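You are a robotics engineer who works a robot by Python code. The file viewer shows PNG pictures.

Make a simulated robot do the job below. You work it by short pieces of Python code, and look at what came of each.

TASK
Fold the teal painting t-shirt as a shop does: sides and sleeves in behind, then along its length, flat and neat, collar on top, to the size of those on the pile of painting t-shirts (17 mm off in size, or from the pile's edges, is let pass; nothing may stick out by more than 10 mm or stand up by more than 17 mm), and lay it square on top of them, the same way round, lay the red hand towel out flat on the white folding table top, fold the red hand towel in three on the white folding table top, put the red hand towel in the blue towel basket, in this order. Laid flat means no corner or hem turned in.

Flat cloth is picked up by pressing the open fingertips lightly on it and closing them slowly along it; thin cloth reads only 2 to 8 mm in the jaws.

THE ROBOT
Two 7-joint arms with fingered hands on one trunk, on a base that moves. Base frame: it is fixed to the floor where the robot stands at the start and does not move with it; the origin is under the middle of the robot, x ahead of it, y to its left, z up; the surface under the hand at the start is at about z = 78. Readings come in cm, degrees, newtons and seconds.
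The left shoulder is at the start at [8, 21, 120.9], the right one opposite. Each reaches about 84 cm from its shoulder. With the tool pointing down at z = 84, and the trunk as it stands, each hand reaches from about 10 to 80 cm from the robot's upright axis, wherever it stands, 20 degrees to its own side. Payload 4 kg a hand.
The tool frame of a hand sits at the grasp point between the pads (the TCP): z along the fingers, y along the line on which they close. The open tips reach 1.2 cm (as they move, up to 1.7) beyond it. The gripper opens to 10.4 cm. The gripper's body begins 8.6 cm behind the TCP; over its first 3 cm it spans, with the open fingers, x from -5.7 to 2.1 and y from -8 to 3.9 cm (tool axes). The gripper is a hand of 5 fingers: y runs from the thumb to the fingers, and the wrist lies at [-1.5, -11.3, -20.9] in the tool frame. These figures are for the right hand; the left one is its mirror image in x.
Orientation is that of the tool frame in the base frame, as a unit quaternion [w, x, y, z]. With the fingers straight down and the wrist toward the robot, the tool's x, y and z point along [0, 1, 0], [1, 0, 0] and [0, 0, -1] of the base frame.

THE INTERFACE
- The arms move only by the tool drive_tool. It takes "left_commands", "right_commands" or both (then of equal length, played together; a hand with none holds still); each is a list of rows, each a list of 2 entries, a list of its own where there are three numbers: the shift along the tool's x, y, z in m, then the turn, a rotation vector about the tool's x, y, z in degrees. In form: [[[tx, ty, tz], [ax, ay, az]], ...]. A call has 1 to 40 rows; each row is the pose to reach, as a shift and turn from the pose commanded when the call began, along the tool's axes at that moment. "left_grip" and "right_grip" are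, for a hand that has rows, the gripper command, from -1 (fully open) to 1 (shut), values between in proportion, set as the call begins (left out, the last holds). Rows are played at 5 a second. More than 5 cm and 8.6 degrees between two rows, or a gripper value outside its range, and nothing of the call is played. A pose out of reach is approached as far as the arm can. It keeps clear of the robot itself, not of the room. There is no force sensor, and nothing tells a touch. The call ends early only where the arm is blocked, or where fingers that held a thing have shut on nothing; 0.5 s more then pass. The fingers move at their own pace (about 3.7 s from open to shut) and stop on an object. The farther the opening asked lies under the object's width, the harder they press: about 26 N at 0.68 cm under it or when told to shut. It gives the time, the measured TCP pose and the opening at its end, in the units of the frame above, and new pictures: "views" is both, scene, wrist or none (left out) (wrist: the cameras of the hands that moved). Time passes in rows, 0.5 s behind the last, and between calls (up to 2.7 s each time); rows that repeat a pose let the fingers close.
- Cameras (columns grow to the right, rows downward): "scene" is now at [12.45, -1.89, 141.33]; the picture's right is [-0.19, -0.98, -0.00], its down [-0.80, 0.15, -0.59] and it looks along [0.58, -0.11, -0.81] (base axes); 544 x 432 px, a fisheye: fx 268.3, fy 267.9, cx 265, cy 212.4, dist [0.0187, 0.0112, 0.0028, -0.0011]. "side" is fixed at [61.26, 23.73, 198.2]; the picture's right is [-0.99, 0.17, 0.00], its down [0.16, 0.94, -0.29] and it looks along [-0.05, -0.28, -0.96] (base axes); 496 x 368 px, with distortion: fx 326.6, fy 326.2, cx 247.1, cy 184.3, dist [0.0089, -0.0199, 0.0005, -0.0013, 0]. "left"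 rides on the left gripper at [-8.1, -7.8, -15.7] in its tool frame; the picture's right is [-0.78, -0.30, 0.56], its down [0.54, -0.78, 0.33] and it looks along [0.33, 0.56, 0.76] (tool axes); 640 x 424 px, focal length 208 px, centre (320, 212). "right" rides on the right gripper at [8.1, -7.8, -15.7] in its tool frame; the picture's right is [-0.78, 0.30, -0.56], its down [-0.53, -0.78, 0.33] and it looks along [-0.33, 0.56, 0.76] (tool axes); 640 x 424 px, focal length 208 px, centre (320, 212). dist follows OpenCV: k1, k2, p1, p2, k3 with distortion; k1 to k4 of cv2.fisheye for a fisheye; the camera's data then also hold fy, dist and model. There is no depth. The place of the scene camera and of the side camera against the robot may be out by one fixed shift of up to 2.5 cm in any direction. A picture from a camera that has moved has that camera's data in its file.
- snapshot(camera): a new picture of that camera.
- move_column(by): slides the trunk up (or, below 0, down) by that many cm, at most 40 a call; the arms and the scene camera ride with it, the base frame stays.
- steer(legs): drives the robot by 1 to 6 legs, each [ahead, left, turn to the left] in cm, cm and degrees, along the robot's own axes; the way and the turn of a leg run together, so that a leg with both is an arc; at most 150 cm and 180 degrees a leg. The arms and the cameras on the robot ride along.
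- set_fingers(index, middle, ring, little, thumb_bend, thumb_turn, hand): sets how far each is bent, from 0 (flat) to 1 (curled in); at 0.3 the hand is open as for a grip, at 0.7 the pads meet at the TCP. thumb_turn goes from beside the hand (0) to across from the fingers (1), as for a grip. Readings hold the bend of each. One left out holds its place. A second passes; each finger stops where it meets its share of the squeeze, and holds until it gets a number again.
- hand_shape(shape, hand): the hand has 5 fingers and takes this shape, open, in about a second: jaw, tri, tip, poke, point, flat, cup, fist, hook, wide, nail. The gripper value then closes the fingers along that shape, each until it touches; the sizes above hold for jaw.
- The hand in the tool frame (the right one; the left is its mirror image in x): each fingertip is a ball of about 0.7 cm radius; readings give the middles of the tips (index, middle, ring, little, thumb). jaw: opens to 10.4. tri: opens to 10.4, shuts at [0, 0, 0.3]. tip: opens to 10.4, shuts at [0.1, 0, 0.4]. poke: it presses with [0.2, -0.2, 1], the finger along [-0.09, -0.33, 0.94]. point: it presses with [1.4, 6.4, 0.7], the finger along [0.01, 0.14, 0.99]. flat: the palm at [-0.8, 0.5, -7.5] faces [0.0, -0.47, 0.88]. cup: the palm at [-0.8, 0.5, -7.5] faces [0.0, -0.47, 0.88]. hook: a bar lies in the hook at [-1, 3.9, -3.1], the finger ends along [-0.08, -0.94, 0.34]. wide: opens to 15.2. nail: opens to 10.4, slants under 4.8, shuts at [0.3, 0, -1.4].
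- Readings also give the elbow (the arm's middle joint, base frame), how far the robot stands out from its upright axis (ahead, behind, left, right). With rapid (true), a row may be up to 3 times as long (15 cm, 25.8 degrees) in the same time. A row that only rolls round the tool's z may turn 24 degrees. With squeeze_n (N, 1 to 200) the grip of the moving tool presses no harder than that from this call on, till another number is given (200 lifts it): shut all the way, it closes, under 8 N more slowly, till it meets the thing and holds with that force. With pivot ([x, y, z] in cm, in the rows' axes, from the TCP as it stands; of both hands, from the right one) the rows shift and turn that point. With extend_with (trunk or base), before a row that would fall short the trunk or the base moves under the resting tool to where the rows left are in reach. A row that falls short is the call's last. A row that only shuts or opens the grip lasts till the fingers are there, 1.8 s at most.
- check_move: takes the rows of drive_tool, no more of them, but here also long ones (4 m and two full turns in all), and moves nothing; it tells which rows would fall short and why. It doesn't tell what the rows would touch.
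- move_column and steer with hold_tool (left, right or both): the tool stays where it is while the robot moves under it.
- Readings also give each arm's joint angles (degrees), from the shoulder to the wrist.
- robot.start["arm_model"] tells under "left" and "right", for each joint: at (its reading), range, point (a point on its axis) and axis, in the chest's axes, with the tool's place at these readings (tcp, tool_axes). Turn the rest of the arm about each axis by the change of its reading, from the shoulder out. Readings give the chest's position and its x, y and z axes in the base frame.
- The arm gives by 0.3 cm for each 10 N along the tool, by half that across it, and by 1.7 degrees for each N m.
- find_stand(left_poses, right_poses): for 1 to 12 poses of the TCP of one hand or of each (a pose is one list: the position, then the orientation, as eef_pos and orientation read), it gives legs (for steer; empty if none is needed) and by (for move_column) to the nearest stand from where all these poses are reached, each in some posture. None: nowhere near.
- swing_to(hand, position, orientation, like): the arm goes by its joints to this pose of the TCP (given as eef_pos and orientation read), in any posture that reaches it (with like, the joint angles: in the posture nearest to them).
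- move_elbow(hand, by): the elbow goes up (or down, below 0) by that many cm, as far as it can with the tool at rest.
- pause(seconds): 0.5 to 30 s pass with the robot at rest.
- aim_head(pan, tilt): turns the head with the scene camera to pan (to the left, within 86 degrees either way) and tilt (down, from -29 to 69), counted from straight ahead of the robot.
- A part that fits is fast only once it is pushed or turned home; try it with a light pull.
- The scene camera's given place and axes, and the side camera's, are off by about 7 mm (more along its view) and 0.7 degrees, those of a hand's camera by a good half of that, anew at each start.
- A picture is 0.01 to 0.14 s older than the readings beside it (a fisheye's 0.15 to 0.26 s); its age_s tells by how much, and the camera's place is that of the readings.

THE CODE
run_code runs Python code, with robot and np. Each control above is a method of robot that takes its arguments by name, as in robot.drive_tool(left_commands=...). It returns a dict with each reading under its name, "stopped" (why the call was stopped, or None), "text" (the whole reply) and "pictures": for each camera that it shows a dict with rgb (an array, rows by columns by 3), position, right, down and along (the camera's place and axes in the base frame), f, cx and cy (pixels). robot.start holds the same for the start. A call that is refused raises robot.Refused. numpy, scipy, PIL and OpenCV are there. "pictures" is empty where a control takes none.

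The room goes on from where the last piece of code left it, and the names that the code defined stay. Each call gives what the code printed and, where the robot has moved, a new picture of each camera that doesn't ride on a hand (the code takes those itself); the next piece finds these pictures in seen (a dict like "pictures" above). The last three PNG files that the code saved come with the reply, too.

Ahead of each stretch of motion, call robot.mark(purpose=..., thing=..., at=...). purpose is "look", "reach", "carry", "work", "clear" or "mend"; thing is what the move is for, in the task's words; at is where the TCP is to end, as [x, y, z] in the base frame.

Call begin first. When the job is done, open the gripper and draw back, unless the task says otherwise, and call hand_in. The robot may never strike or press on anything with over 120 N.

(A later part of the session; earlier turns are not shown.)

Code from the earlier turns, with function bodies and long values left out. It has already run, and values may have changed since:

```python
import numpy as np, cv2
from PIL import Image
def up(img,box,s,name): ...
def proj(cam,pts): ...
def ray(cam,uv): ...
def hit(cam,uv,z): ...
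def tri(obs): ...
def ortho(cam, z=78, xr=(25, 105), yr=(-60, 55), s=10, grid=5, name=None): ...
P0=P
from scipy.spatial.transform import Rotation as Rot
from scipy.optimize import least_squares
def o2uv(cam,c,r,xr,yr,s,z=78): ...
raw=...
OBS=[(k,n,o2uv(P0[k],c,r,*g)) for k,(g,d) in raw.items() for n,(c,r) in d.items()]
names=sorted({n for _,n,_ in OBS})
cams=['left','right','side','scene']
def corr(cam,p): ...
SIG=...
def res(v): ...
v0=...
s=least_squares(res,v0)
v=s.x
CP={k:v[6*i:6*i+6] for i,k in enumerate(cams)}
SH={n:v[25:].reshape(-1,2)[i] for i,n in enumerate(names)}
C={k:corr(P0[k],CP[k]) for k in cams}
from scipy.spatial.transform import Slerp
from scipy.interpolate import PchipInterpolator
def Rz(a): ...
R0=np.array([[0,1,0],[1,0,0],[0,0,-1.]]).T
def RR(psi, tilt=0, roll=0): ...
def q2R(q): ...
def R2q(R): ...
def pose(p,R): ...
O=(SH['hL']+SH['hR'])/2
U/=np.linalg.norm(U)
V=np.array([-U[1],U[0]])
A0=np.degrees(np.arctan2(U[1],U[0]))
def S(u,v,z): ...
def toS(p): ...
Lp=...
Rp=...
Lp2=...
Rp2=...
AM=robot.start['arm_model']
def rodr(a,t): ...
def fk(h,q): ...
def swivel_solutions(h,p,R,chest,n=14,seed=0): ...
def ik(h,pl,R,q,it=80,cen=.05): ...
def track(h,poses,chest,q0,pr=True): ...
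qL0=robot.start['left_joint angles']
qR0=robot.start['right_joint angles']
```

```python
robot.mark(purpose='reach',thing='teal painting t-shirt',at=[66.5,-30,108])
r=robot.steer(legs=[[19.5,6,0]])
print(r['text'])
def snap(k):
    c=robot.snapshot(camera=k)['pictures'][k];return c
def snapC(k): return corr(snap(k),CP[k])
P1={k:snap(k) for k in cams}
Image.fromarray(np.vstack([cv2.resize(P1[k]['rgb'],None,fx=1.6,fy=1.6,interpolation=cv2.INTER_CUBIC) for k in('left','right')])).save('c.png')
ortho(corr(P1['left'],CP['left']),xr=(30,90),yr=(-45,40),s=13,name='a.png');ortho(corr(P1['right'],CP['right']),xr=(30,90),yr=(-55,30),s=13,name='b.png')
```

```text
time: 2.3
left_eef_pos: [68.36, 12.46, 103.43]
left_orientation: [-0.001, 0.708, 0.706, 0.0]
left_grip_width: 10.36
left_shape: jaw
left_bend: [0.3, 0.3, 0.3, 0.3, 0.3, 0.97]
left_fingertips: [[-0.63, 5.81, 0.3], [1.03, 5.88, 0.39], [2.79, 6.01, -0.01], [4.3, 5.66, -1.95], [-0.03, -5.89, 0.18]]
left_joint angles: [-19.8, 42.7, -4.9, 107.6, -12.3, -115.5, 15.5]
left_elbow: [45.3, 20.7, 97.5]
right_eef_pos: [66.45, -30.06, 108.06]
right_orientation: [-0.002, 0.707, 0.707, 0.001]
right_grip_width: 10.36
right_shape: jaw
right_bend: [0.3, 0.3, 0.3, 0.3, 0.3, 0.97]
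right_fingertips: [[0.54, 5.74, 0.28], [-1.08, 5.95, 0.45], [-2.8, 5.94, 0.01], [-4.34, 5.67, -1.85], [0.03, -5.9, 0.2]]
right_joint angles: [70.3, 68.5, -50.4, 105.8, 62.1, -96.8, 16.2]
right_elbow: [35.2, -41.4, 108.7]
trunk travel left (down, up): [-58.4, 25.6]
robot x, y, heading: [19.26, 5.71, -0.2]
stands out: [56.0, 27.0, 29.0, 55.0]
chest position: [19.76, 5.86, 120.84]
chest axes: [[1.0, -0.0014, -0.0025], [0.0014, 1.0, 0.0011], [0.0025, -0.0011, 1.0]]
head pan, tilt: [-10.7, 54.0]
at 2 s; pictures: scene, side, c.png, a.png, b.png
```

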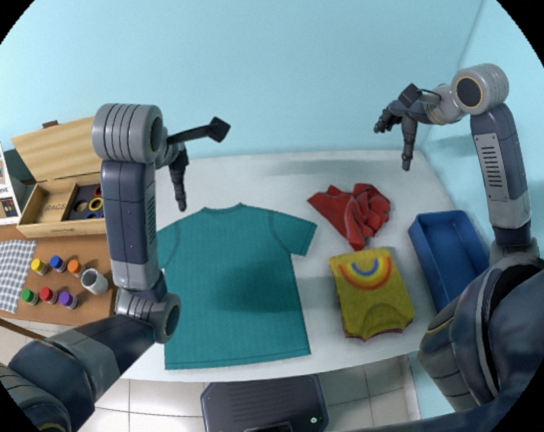

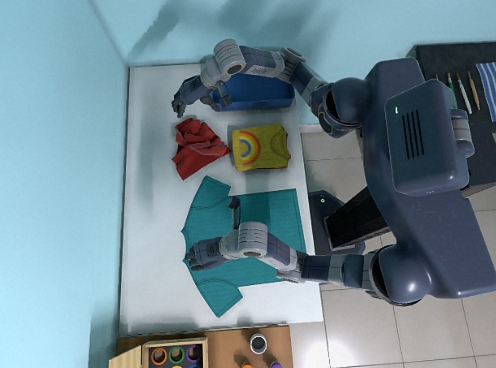

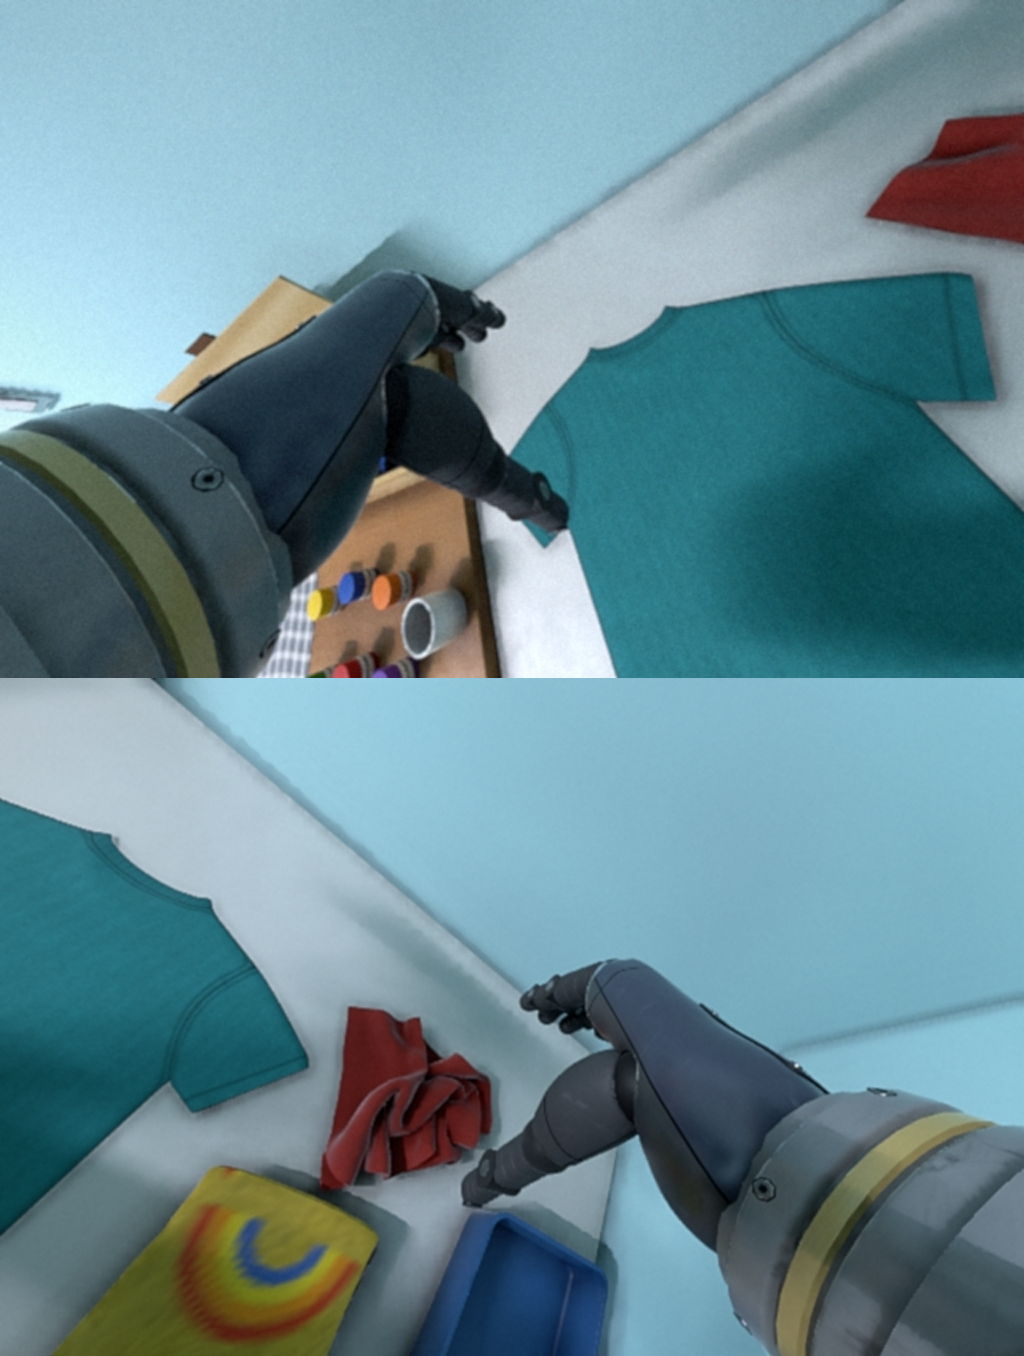

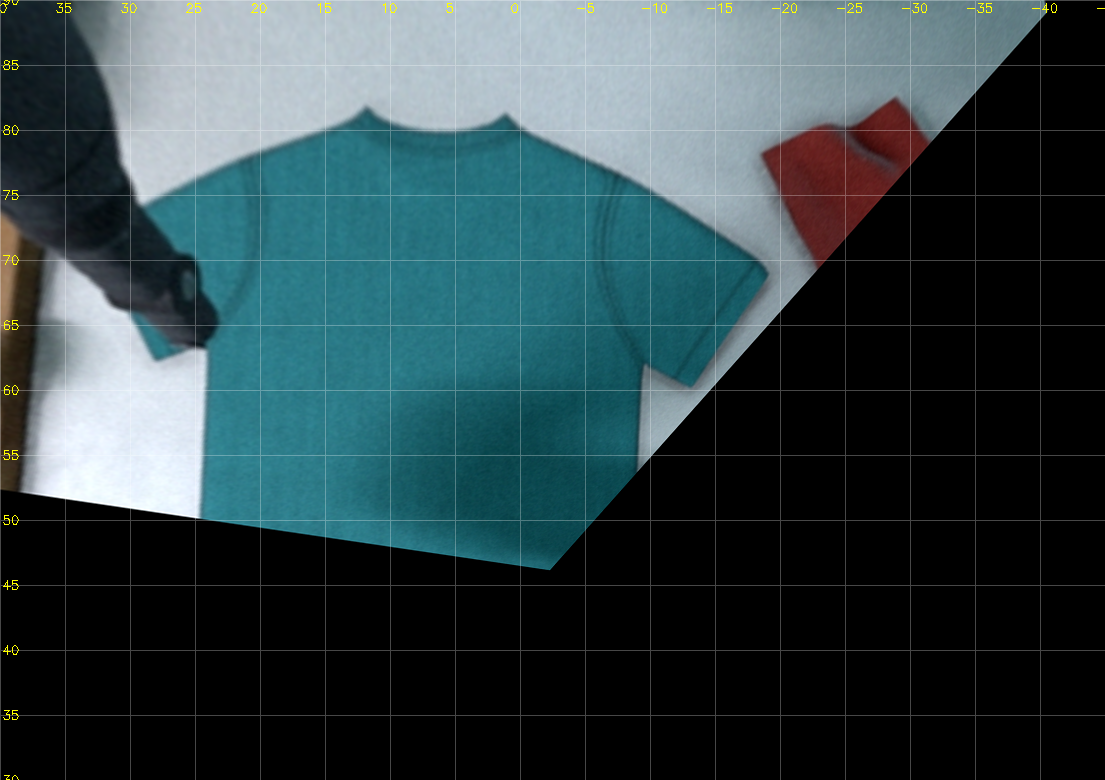

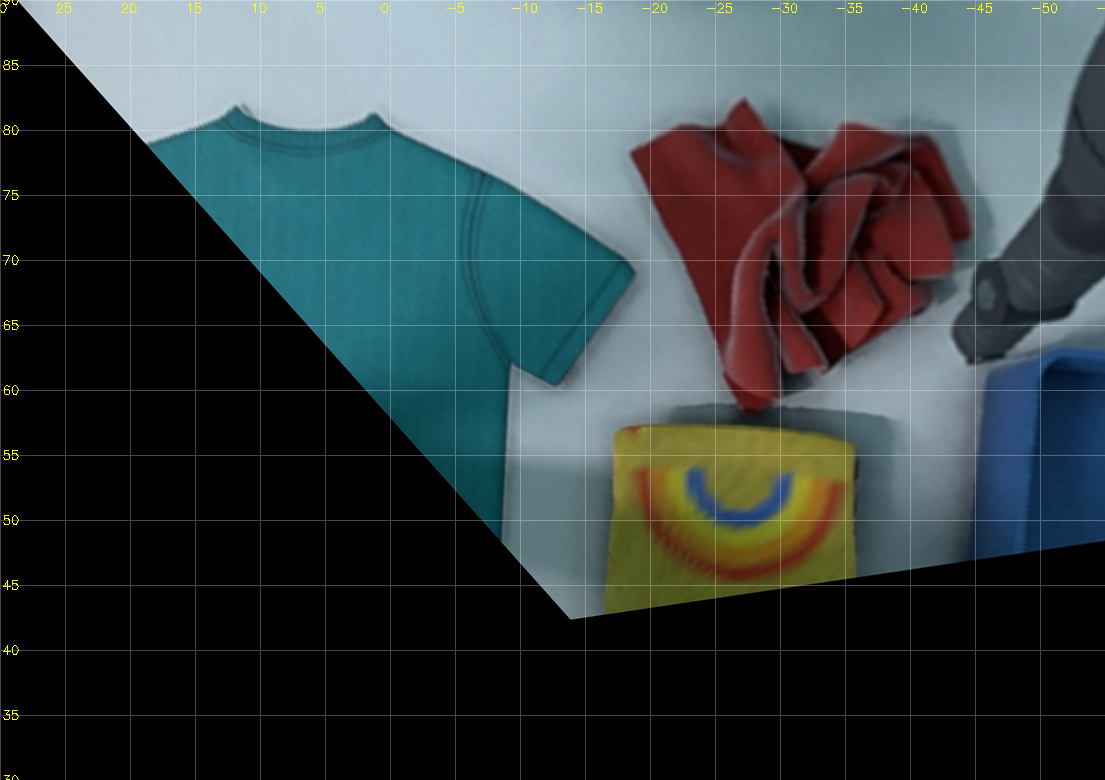

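```python
ST={'r':r}
def meas(h,r=None):
    r=r or ST['r'];return np.array(r[h+'_eef_pos'],float),q2R(r[h+'_orientation'])
CMD={h:meas(h) for h in('left','right')}
def G(w): return float(np.clip(1-2*w/10.4,-1,1))
def path(h,wps,ns,start=None,smooth=True):
    # wps: list of (p,R); ns: rows for each leg
    p0,Ra=start or CMD[h]
    ts=np.r_[0,np.cumsum(ns)].astype(float);Ps=np.array([p0]+[w[0] for w in wps],float)
    sl=Slerp(ts,Rot.from_matrix([Ra]+[w[1] for w in wps]))
    t=np.arange(1,ts[-1]+1)
    if smooth and len(wps)>1: pp=PchipInterpolator(ts,Ps)(t)
    else: pp=np.stack([np.interp(t,ts,Ps[:,i]) for i in range(3)],1)
    return list(zip(pp,sl(t).as_matrix()))
def rows(h,ps):
    p0,Ra=CMD[h]
    return [[[float(a) for a in Ra.T@(np.asarray(p)-p0)/100],[float(a) for a in np.degrees(Rot.from_matrix(Ra.T@R).as_rotvec())]] for p,R in ps]
def brief(r,hs=('left','right')):
    print('t',r['time'],'stopped',r['stopped'],'chest z',r['chest position'][2])
    for h in hs:
        p,R=meas(h,r);e=np.degrees(Rot.from_matrix(R@CMD[h][1].T).as_rotvec())
        print(' ',h,p,'dev',np.round(p-CMD[h][0],2),np.round(e,1),'w',r[h+'_grip_width'],'bend',r[h+'_bend'],'q',np.round(r[h+'_joint angles']).astype(int),'el',r[h+'_elbow'])
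        print('    tips z',np.round([(p+R@np.array(t))[2] for t in r[h+'_fingertips']],2),'y',[t[1] for t in r[h+'_fingertips']])
def check(L=None,R=None):
    kw={}
    if L: kw['left_commands']=rows('left',L)
    if R: kw['right_commands']=rows('right',R)
    c=robot.check_move(**kw);print('CHECK',c['text']);return c
def go(L=None,R=None,gl=None,gr=None,quiet=False,**kw):
    if L: kw['left_commands']=rows('left',L)
    if R: kw['right_commands']=rows('right',R)
    if gl is not None: kw['left_grip']=gl
    if gr is not None: kw['right_grip']=gr
    r=robot.drive_tool(**kw);ST['r']=r
    if L: CMD['left']=(np.array(L[-1][0],float),L[-1][1])
    if R: CMD['right']=(np.array(R[-1][0],float),R[-1][1])
    if not quiet or r['stopped']: brief(r,[h for h,x in(('left',L),('right',R)) if x])
    if r['stopped']: print(r['text'])
    return r
def hold(h,n): return [CMD[h]]*n
def wr(ks=('left','right'),name='c.png',f=1.6):
    cs={k:snap(k) for k in ks}
    Image.fromarray(np.vstack([cv2.resize(cs[k]['rgb'],None,fx=f,fy=f,interpolation=cv2.INTER_CUBIC) for k in ks])).save(name);return cs
pL=S(1.9,-14.2,82.5);pR=S(33.5,-22.4,82.5)
L=path('left',[(pL,RR(A0-90))],[14]);R=path('right',[(pR,RR(A0+90))],[14])
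check(L,R)
```

```text
CHECK every row is in reach
left fingertips at the last pose, as now bent (base frame): [[36.8, -11.5, 82.2], [38.5, -11.6, 82.1], [40.2, -11.8, 82.5], [41.7, -11.6, 84.4], [38.0, 0.2, 82.3]]
right fingertips at the last pose, as now bent (base frame): [[68.5, -9.5, 82.3], [70.2, -9.5, 82.2], [71.9, -9.6, 82.6], [73.4, -9.9, 84.5], [68.6, -21.3, 82.4]]
at 2 s; pictures: scene, side
```

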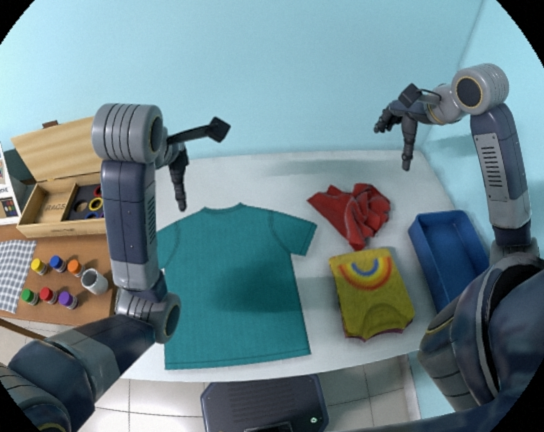

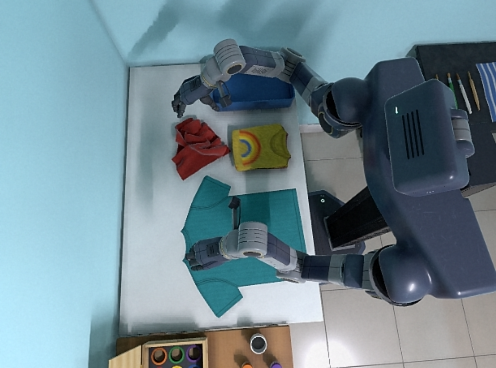

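```python
robot.mark(purpose='reach',thing='teal painting t-shirt (right sleeve and hem corner)',at=list(map(float,pR)))
r=go(L,R,gl=G(3.4),gr=G(3.8))
print(r['left_fingertips'],r['right_fingertips'])
P2=wr()
ortho(corr(P2['left'],CP['left']),xr=(28,52),yr=(-20,10),s=30,grid=2,name='a.png');ortho(corr(P2['right'],CP['right']),xr=(55,85),yr=(-32,2),s=30,grid=2,name='b.png')
```

```text
t 6.3 stopped None chest z 120.87
  left [37.76 -5.73 82.52] dev [-0.01  0.03  0.02] [-0.2  0.2 -0.1] w 3.25 bend [0.57, 0.57, 0.57, 0.57, 0.58, 1.0] q [-36  -2 -24 112  19 -79 -32] el [25.7, 29.2, 90.9]
    tips z [82.19 82.1  82.53 83.75 82.17] y [2.41, 2.33, 2.51, 2.69, -2.5]
  right [ 68.89 -15.38  82.6 ] dev [-0.06  0.04  0.1 ] [ 0.1  0.1 -0.2] w 3.92 bend [0.55, 0.55, 0.55, 0.55, 0.53, 1.0] q [ 50  50 -68  69  82 -84 -78] el [40.5, -33.5, 101.1]
    tips z [82.23 82.22 82.62 83.8  82.43] y [2.61, 2.56, 2.68, 2.91, -2.68]
[[-0.62, 2.41, 0.34], [1.03, 2.33, 0.43], [2.72, 2.51, -0.01], [4.31, 2.69, -1.24], [0.03, -2.5, 0.34]] [[0.59, 2.61, 0.38], [-1.1, 2.56, 0.38], [-2.74, 2.68, -0.02], [-4.14, 2.91, -1.2], [0.01, -2.68, 0.16]]
at 6 s; pictures: scene, side, c.png, a.png, b.png
```

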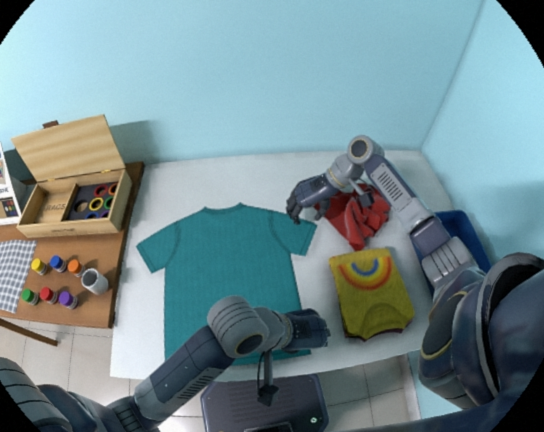

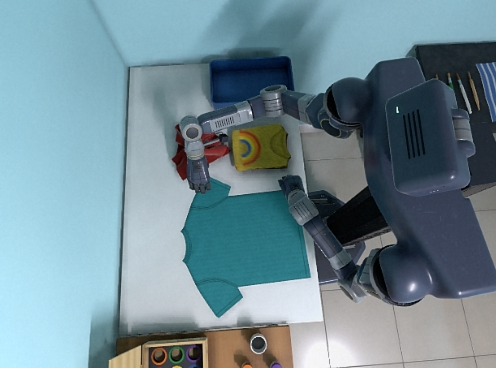

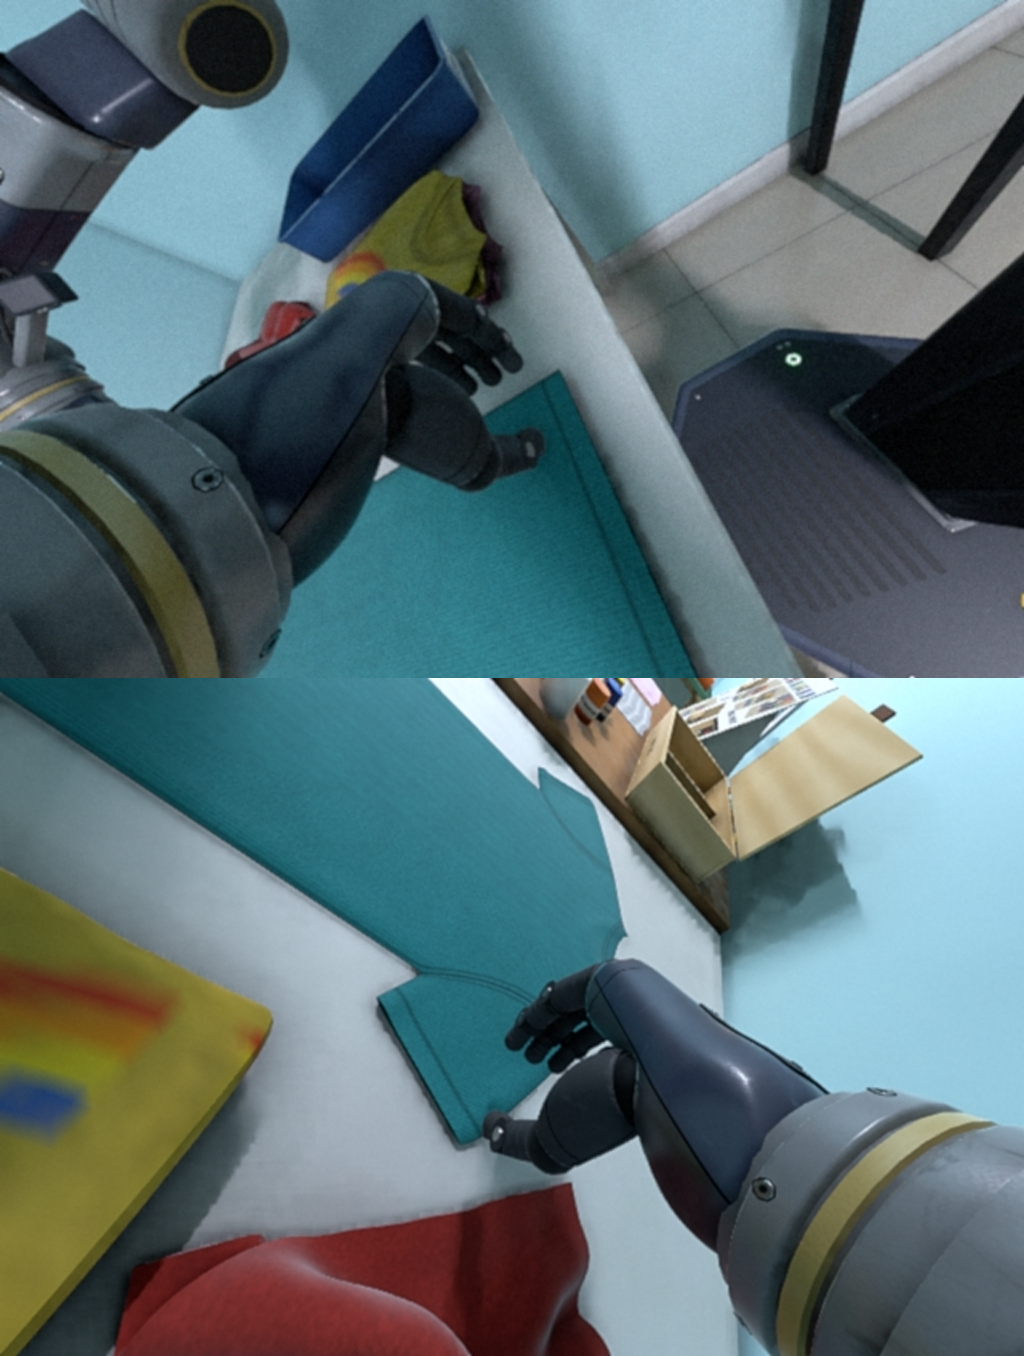

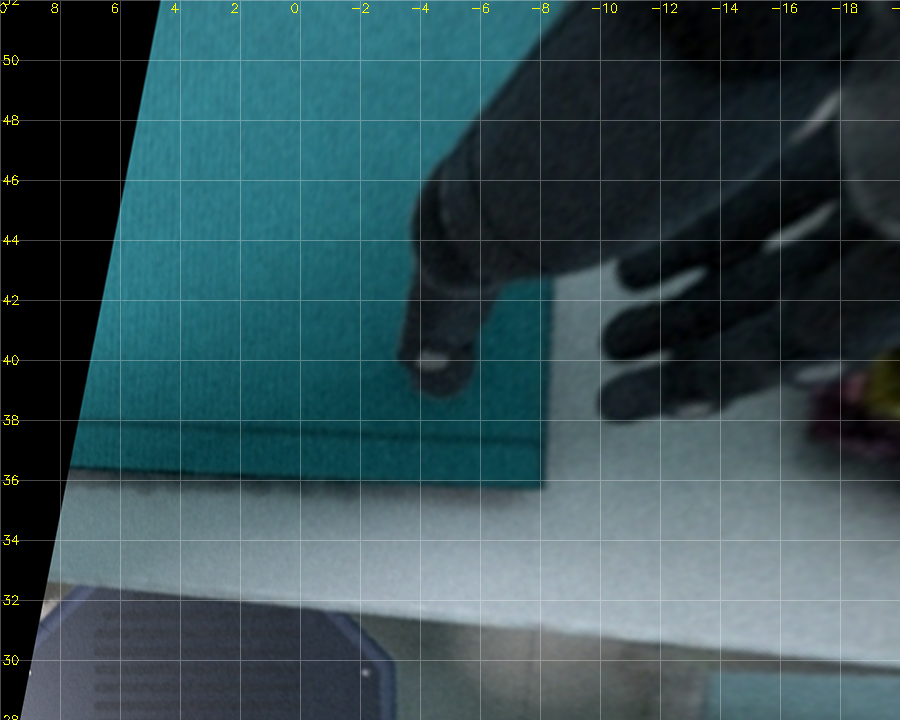

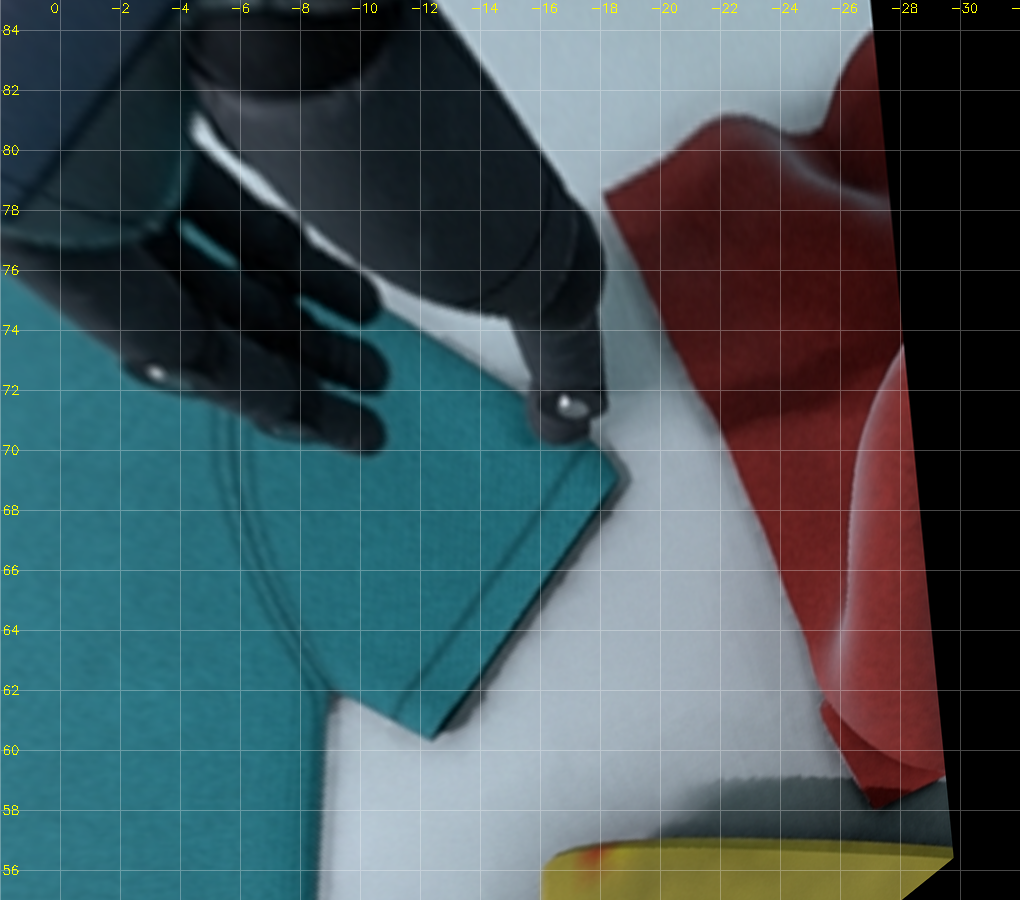

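```python
up(P2['right']['rgb'],(210,160,380,320),6,'a.png');up(P2['left']['rgb'],(280,190,450,350),6,'b.png')
for h in ('left','right'):
    p,Rm=meas(h);c=corr(P2[h],CP[h])
    print(h,np.round(proj(c,[p+Rm@np.array(t) for t in r[h+'_fingertips']]),1))
```

```text
left [[318.6 226.5]
 [306.5 235.9]
 [290.8 241.6]
 [270.6 245. ]
 [329.5 277.7]]
right [[320.  227.2]
 [332.7 236. ]
 [347.3 241.9]
 [365.4 243.9]
 [308.5 280.3]]
at 6 s; pictures: a.png, b.png
```

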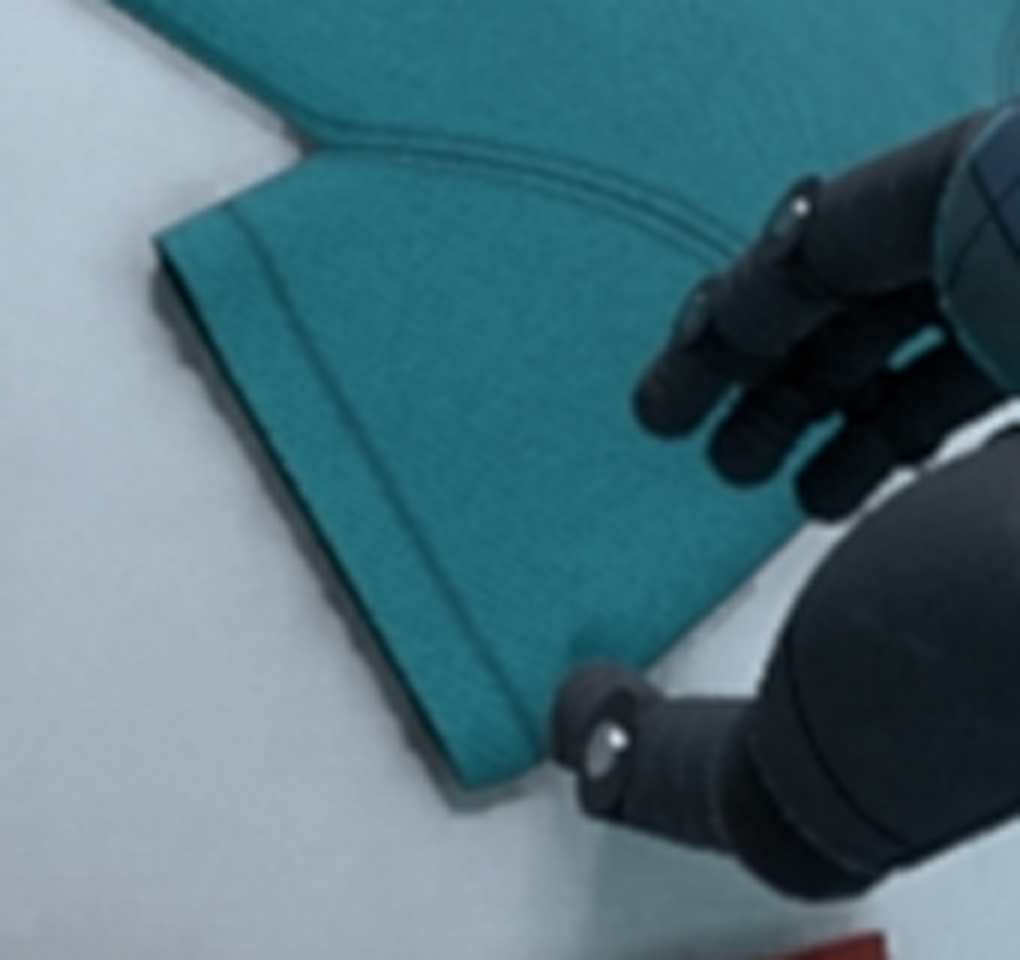

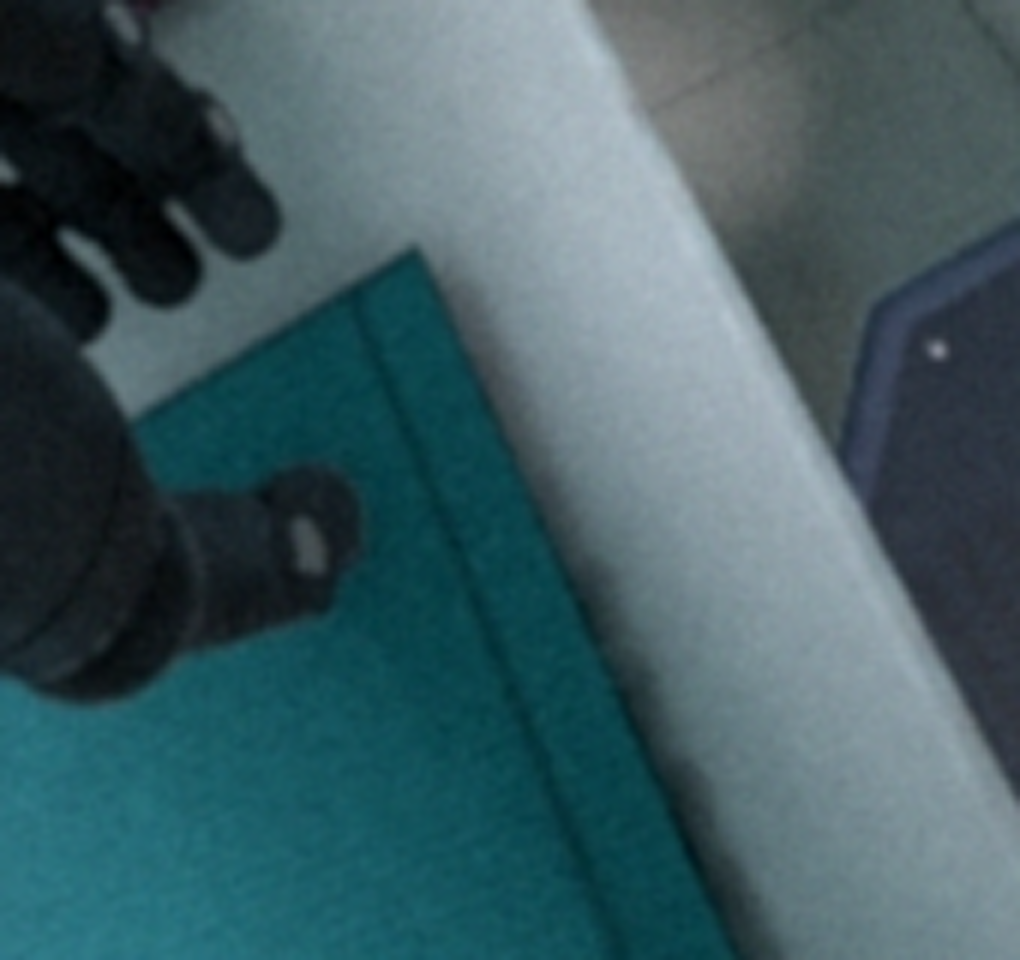

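```python
OB2=[(k,P0[k],n,uv) for k,n,uv in OBS]
for k,g,d in [('left',((30,90),(-45,40),13),dict(cL=(366,106),cR=(506,113),tR=(769,273),uR=(691,388),aR=(643,363),tw=(761,153),uL=(156,361))),('right',((30,90),(-55,30),13),dict(cL=(236,105),cR=(374,112),tR=(635,272),uR=(556,386),aR=(511,362),tw=(630,153)))]:
    for n,(c,rr) in d.items(): OB2.append((k,P1[k],n,o2uv(corr(P1[k],CP[k]),c,rr,*g)))
for n,uv in dict(tR=(288.25,291.6),uR=(235.9,199.25),aR=(262.1,184.9),tw=(356.7,315.4),uL=(336.7,54.8)).items(): OB2.append(('right',P2['right'],n,np.array(uv)))
OB2.append(('left',P2['left'],'hR',np.array((348.75,230.6))))
FT=[]
for h,uvs in (('right',[(320.75,226.75),(333.25,234.9),(347.9,240.9)]),('left',[(320.75,226.9),(307.25,234.9),(292.1,240.9)])):
    p,Rm=meas(h)
    for t,uv in zip(r[h+'_fingertips'],uvs): FT.append((h,P2[h],p+Rm@np.array(t),np.array(uv)))
def res2(v):
    cp={k:v[6*i:6*i+6] for i,k in enumerate(cams)};pts=v[26:].reshape(-1,2)
    r=[]
    for k,c,n,uv in OB2: r+=list((proj(corr(c,cp[k]),[*pts[names.index(n)],v[25] if n=='tw' else v[24]])-uv)/.6)
    for k,c,X,uv in FT: r+=list((proj(corr(c,cp[k]),X)-uv)/1.2)
    for k in cams: r+=list(cp[k]/SIG[k])
    return np.array(r)
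s=least_squares(res2,np.r_[v[:25],78,v[25:]]);v2=s.x
CP={k:v2[6*i:6*i+6] for i,k in enumerate(cams)}
print({k:np.round(p,2) for k,p in CP.items()},v2[24:26],np.sqrt(np.diag(np.linalg.inv(s.jac.T@s.jac)))[24:26],np.abs(s.fun).max(),s.fun.std())
SH={n:v2[26:].reshape(-1,2)[i] for i,n in enumerate(names)}
print({n:np.round(toS(p),2) for n,p in SH.items()})
```

```text
{'left': array([ 0.07,  0.01,  0.14, -0.04, -0.07, -0.09]), 'right': array([-0.02, -0.02, -0.34,  0.37, -0.32,  0.28]), 'side': array([ 0.87, -0.41, -0.8 ,  0.15,  0.22, -0.03]), 'scene': array([ 0.89,  0.21,  0.49, -0.08,  0.16,  0.17])} [78.42933469 78.3422445 ] [0.09965627 0.14687919] 3.4568906237351866 0.7701235232934333
{'aL': array([26.27, 16.95]), 'aR': array([ 26.23, -16.58]), 'cL': array([44.88,  5.44]), 'cR': array([44.82, -5.15]), 'hL': array([ 0.04, 16.74]), 'hR': array([ -0.02, -16.49]), 'tL': array([33.79, 26.01]), 'tR': array([ 33.6 , -25.75]), 'tw': array([ 42.77, -24.83]), 'uL': array([24.71, 20.58]), 'uR': array([ 24.64, -20.24])}
at 6 s; pictures: none, as the robot has not moved
```

```python
pL=S(1.8,-13.9,79.1);pR=S(33.3,-22.3,79.1)
L=path('left',[(pL+[0,0,.7],RR(A0-90)),(pL,RR(A0-90))],[3,3]);R=path('right',[(pR+[0,0,.7],RR(A0+90,1.5)),(pR,RR(A0+90,1.5))],[3,3])
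r=go(L,R)
def zoomw(name='c.png',ks=('left','right'),box=(220,150,420,340),f=3.4):
    cs={k:snap(k) for k in ks};x0,y0,x1,y1=box
    Image.fromarray(np.hstack([cv2.resize(cs[k]['rgb'][y0:y1,x0:x1],None,fx=f,fy=f,interpolation=cv2.INTER_CUBIC) for k in ks])).save(name);return cs
P3=zoomw()
```

```text
t 8.0 stopped None chest z 120.88
  left [37.67 -5.38 79.33] dev [-0.01  0.08  0.23] [-0.2  0.1 -0.1] w 3.28 bend [0.57, 0.57, 0.57, 0.57, 0.57, 1.0] q [-35  -5 -23 108  19 -73 -36] el [24.3, 30.2, 91.2]
    tips z [79.   78.91 79.34 80.57 78.98] y [2.41, 2.33, 2.51, 2.69, -2.5]
  right [ 68.67 -15.25  79.41] dev [-0.09  0.06  0.31] [-0.5  0.2 -0.2] w 3.78 bend [0.55, 0.55, 0.55, 0.55, 0.56, 1.0] q [ 50  48 -70  65  82 -81 -82] el [40.0, -32.9, 100.3]
    tips z [79.08 79.07 79.47 80.65 79.07] y [2.61, 2.56, 2.68, 2.91, -2.74]
at 8 s; pictures: scene, side, c.png
```

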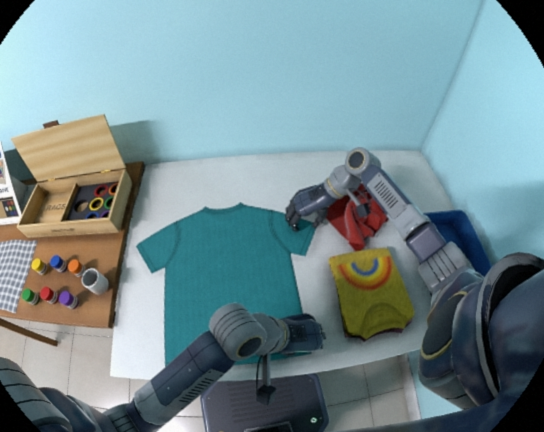

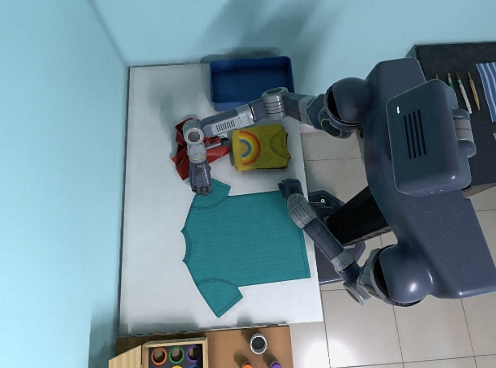

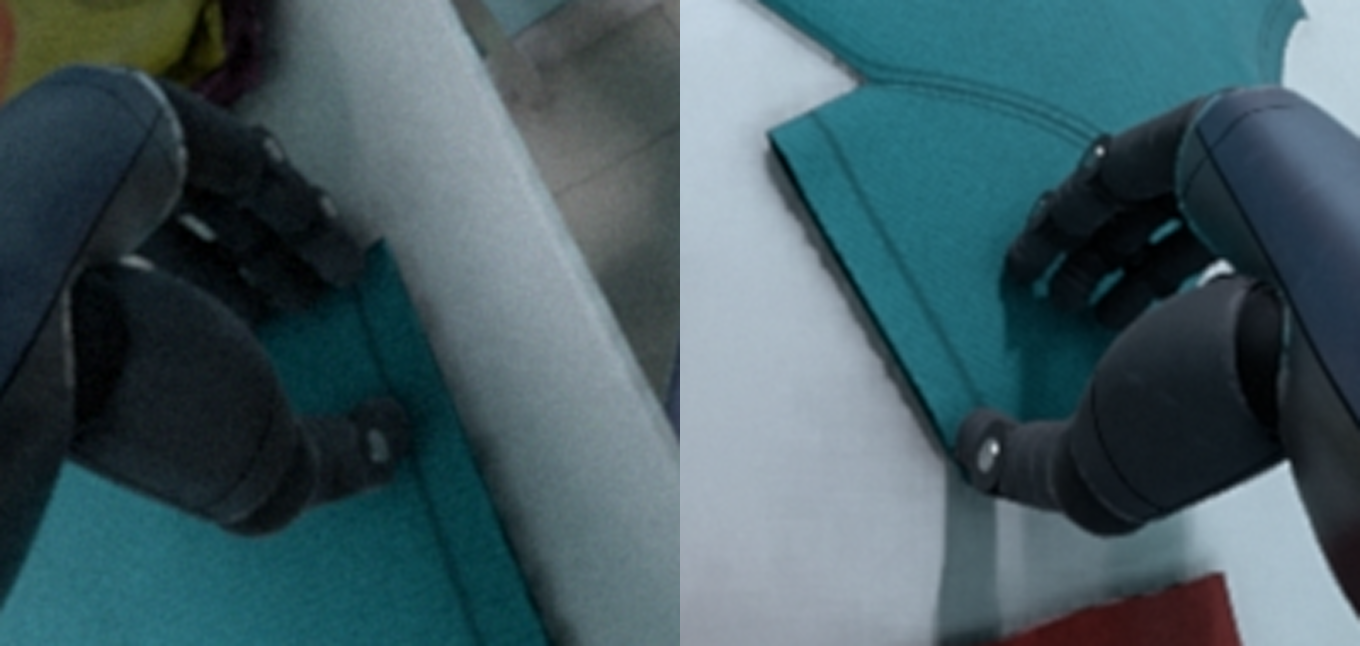

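```python
robot.mark(purpose='work',thing='teal painting t-shirt (pinch right sleeve and hem corner)',at=list(map(float,S(33.3,-20.6,79.2))))
pL=S(1.8,-12.5,79.17);pR=S(33.3,-20.6,79.22)
L=path('left',[(pL,RR(A0-90))],[6])+[(pL,RR(A0-90))]*3;R=path('right',[(pR,RR(A0+90,1.5))],[7])+[(pR,RR(A0+90,1.5))]*2
r=go(L,R,gl=1,gr=1)
P3=zoomw()
```

```text
t 10.3 stopped None chest z 120.86
  left [37.78 -4.   79.41] dev [0.03 0.06 0.24] [-0.3  0.  -0.1] w 0.0 bend [0.68, 0.71, 0.72, 0.72, 0.7, 1.0] q [-34  -8 -21 111  20 -74 -38] el [23.1, 30.9, 91.4]
    tips z [78.95 79.03 79.33 80.6  78.88] y [0.39, 0.15, -0.09, 0.17, -0.98]
  right [ 68.84 -13.57  79.48] dev [0.   0.05 0.26] [-0.   0.  -0.2] w 0.0 bend [0.66, 0.7, 0.72, 0.72, 0.7, 1.0] q [ 48  47 -70  66  82 -80 -81] el [40.3, -32.4, 100.0]
    tips z [79.03 78.93 79.33 80.75 79.15] y [0.7, 0.34, 0.05, 0.14, -0.63]
at 11 s; pictures: scene, side, c.png
```

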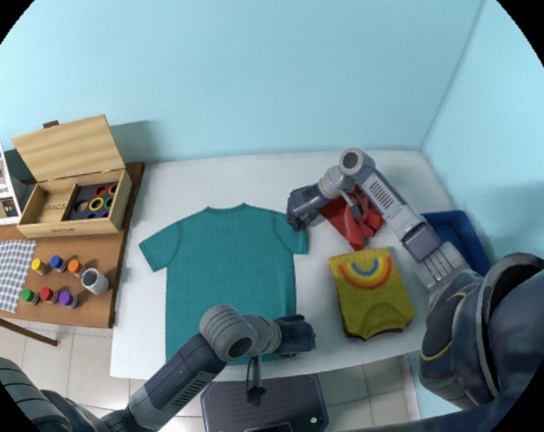

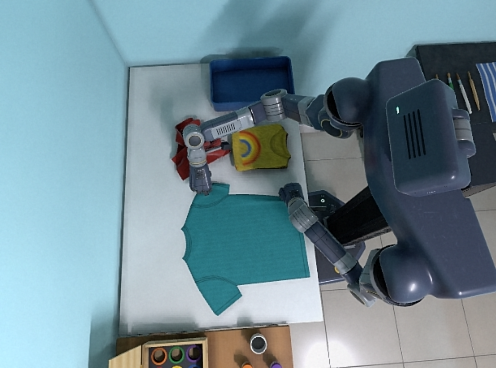

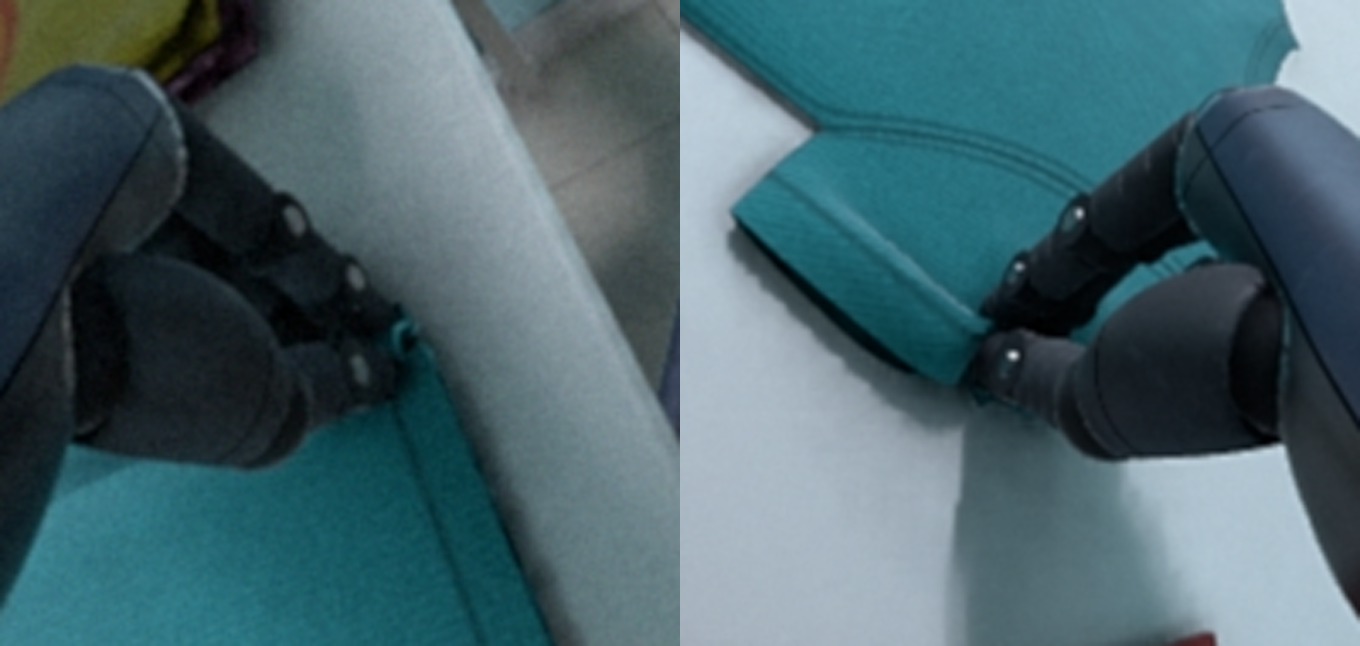

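```python
def orthoS(cam,z=78.45,ur=(-6,52),vr=(-32,32),s=12,name=None,grid=5):
    us=ur[1]-(np.arange(int((ur[1]-ur[0])*s))+.5)/s; vs=vr[1]-(np.arange(int((vr[1]-vr[0])*s))+.5)/s
    Ug,Vg=np.meshgrid(us,vs,indexing='ij')
    W=O+Ug[...,None]*U+Vg[...,None]*V
    uv=proj(cam,np.concatenate([W,np.full(Ug.shape+(1,),z)],-1)).astype(np.float32)
    im=cv2.remap(cam['rgb'],uv[...,0],uv[...,1],cv2.INTER_CUBIC);o=im.copy()
    for x in range(int(np.ceil(ur[0]/grid))*grid,int(ur[1])+1,grid):
        rr=int((ur[1]-x)*s);cv2.line(o,(0,rr),(im.shape[1],rr),(255,255,255),1)
    for y in range(int(np.ceil(vr[0]/grid))*grid,int(vr[1])+1,grid):
        c=int((vr[1]-y)*s);cv2.line(o,(c,0),(c,im.shape[0]),(255,255,255),1)
    im=cv2.addWeighted(im,.78,o,.22,0)
    for x in range(int(np.ceil(ur[0]/grid))*grid,int(ur[1])+1,grid): cv2.putText(im,str(x),(2,int((ur[1]-x)*s)+4),0,.42,(255,60,0),1)
    for y in range(int(np.ceil(vr[0]/grid))*grid,int(vr[1])+1,grid): cv2.putText(im,str(y),(int((vr[1]-y)*s)-10,12),0,.42,(255,60,0),1)
    if name: Image.fromarray(im).save(name)
    return im
def top2(name='a.png',ks=('side','scene'),**kw):
    cs={k:snapC(k) for k in ks};Image.fromarray(np.hstack([orthoS(cs[k],**kw) for k in ks])).save(name);return cs
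_=top2()
```

```text
at 11 s; pictures: a.png
```

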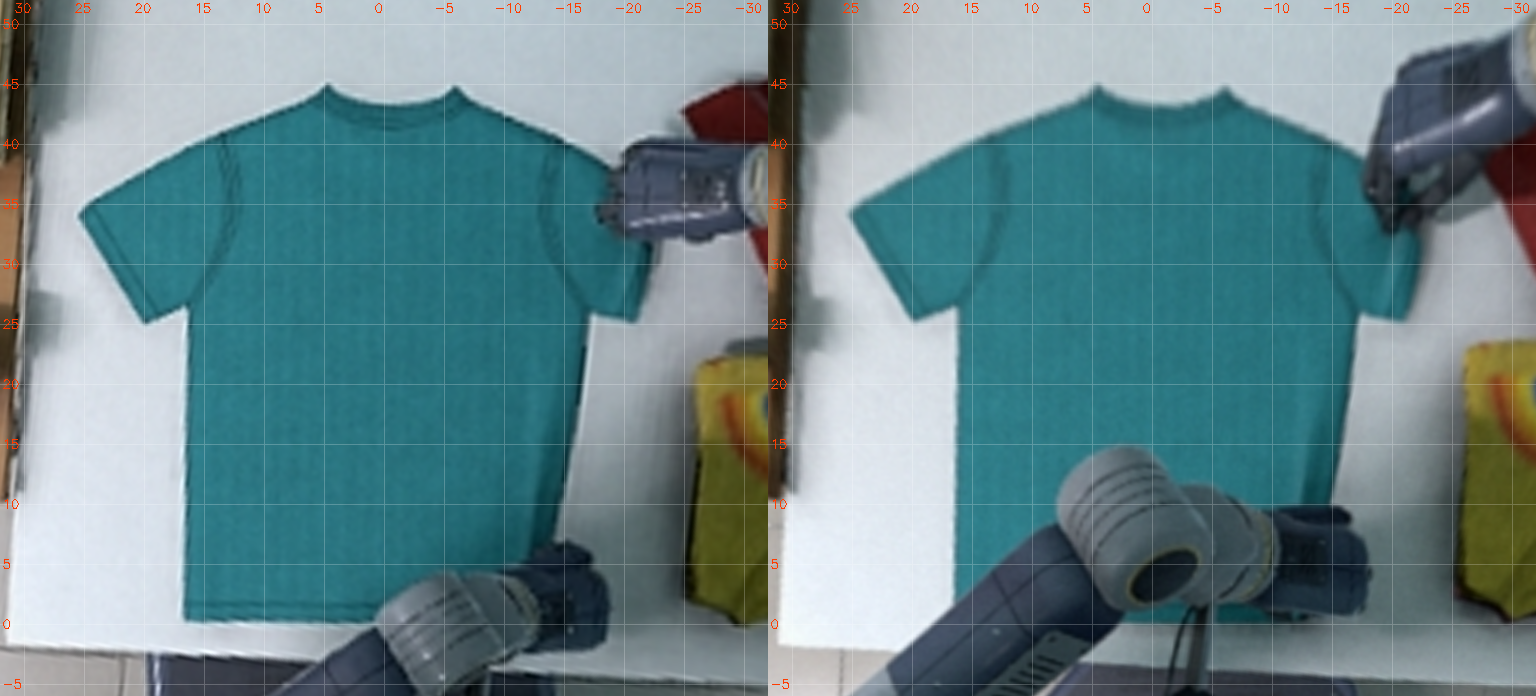

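```python
robot.mark(purpose='work',thing='teal painting t-shirt (fold right side in)',at=list(map(float,S(33.3,1.5,81))))
def arc(u,vc,a,b,z0,ths,psi,t0,t1,sg=1):
    return [(S(u,vc-sg*a*np.cos(np.radians(t)),z0+b*np.sin(np.radians(t))),RR(psi,t0+(t1-t0)*(i+1)/len(ths))) for i,t in enumerate(ths)]
ths=np.linspace(10,100,10)
R=arc(33.3,-9.6,11.0,9.0,79.3,ths,A0+90,1.5,-15);L=arc(1.8,-9.2,3.3,3.0,79.3,ths,A0-90,0,15)
check(L,R)
r=go(L,R)
P3=wr()
```

```text
CHECK every row is in reach
left fingertips at the last pose, as now bent (base frame): [[37.0, -0.6, 81.9], [39.0, -0.4, 81.9], [40.5, -0.3, 82.2], [42.2, -0.1, 83.5], [37.8, 0.7, 81.6]]
right fingertips at the last pose, as now bent (base frame): [[68.7, -0.1, 87.5], [70.1, -0.5, 87.6], [72.1, -0.8, 88.1], [73.7, -0.4, 89.3], [69.0, -1.3, 88.1]]
t 13.6 stopped None chest z 120.84
  left [37.85 -0.11 82.27] dev [-0.08  0.08  0.02] [ 0.1  0.1 -0.1] w 0.0 bend [0.67, 0.71, 0.72, 0.72, 0.7, 1.0] q [-28 -22  -9 119  41 -69 -62] el [16.1, 33.5, 93.8]
    tips z [81.98 81.94 82.17 83.46 81.67] y [0.59, 0.15, -0.09, 0.17, -0.79]
  right [69.4  -0.65 88.16] dev [-0.04  0.07 -0.  ] [ 0.2 -0.  -0.2] w 0.0 bend [0.66, 0.7, 0.72, 0.72, 0.7, 1.0] q [ 25  61 -72  76  73 -82 -44] el [50.1, -27.8, 105.9]
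    tips z [87.53 87.53 88.   89.35 88.02] y [0.7, 0.35, 0.05, 0.14, -0.63]
at 14 s; pictures: scene, side, c.png
```

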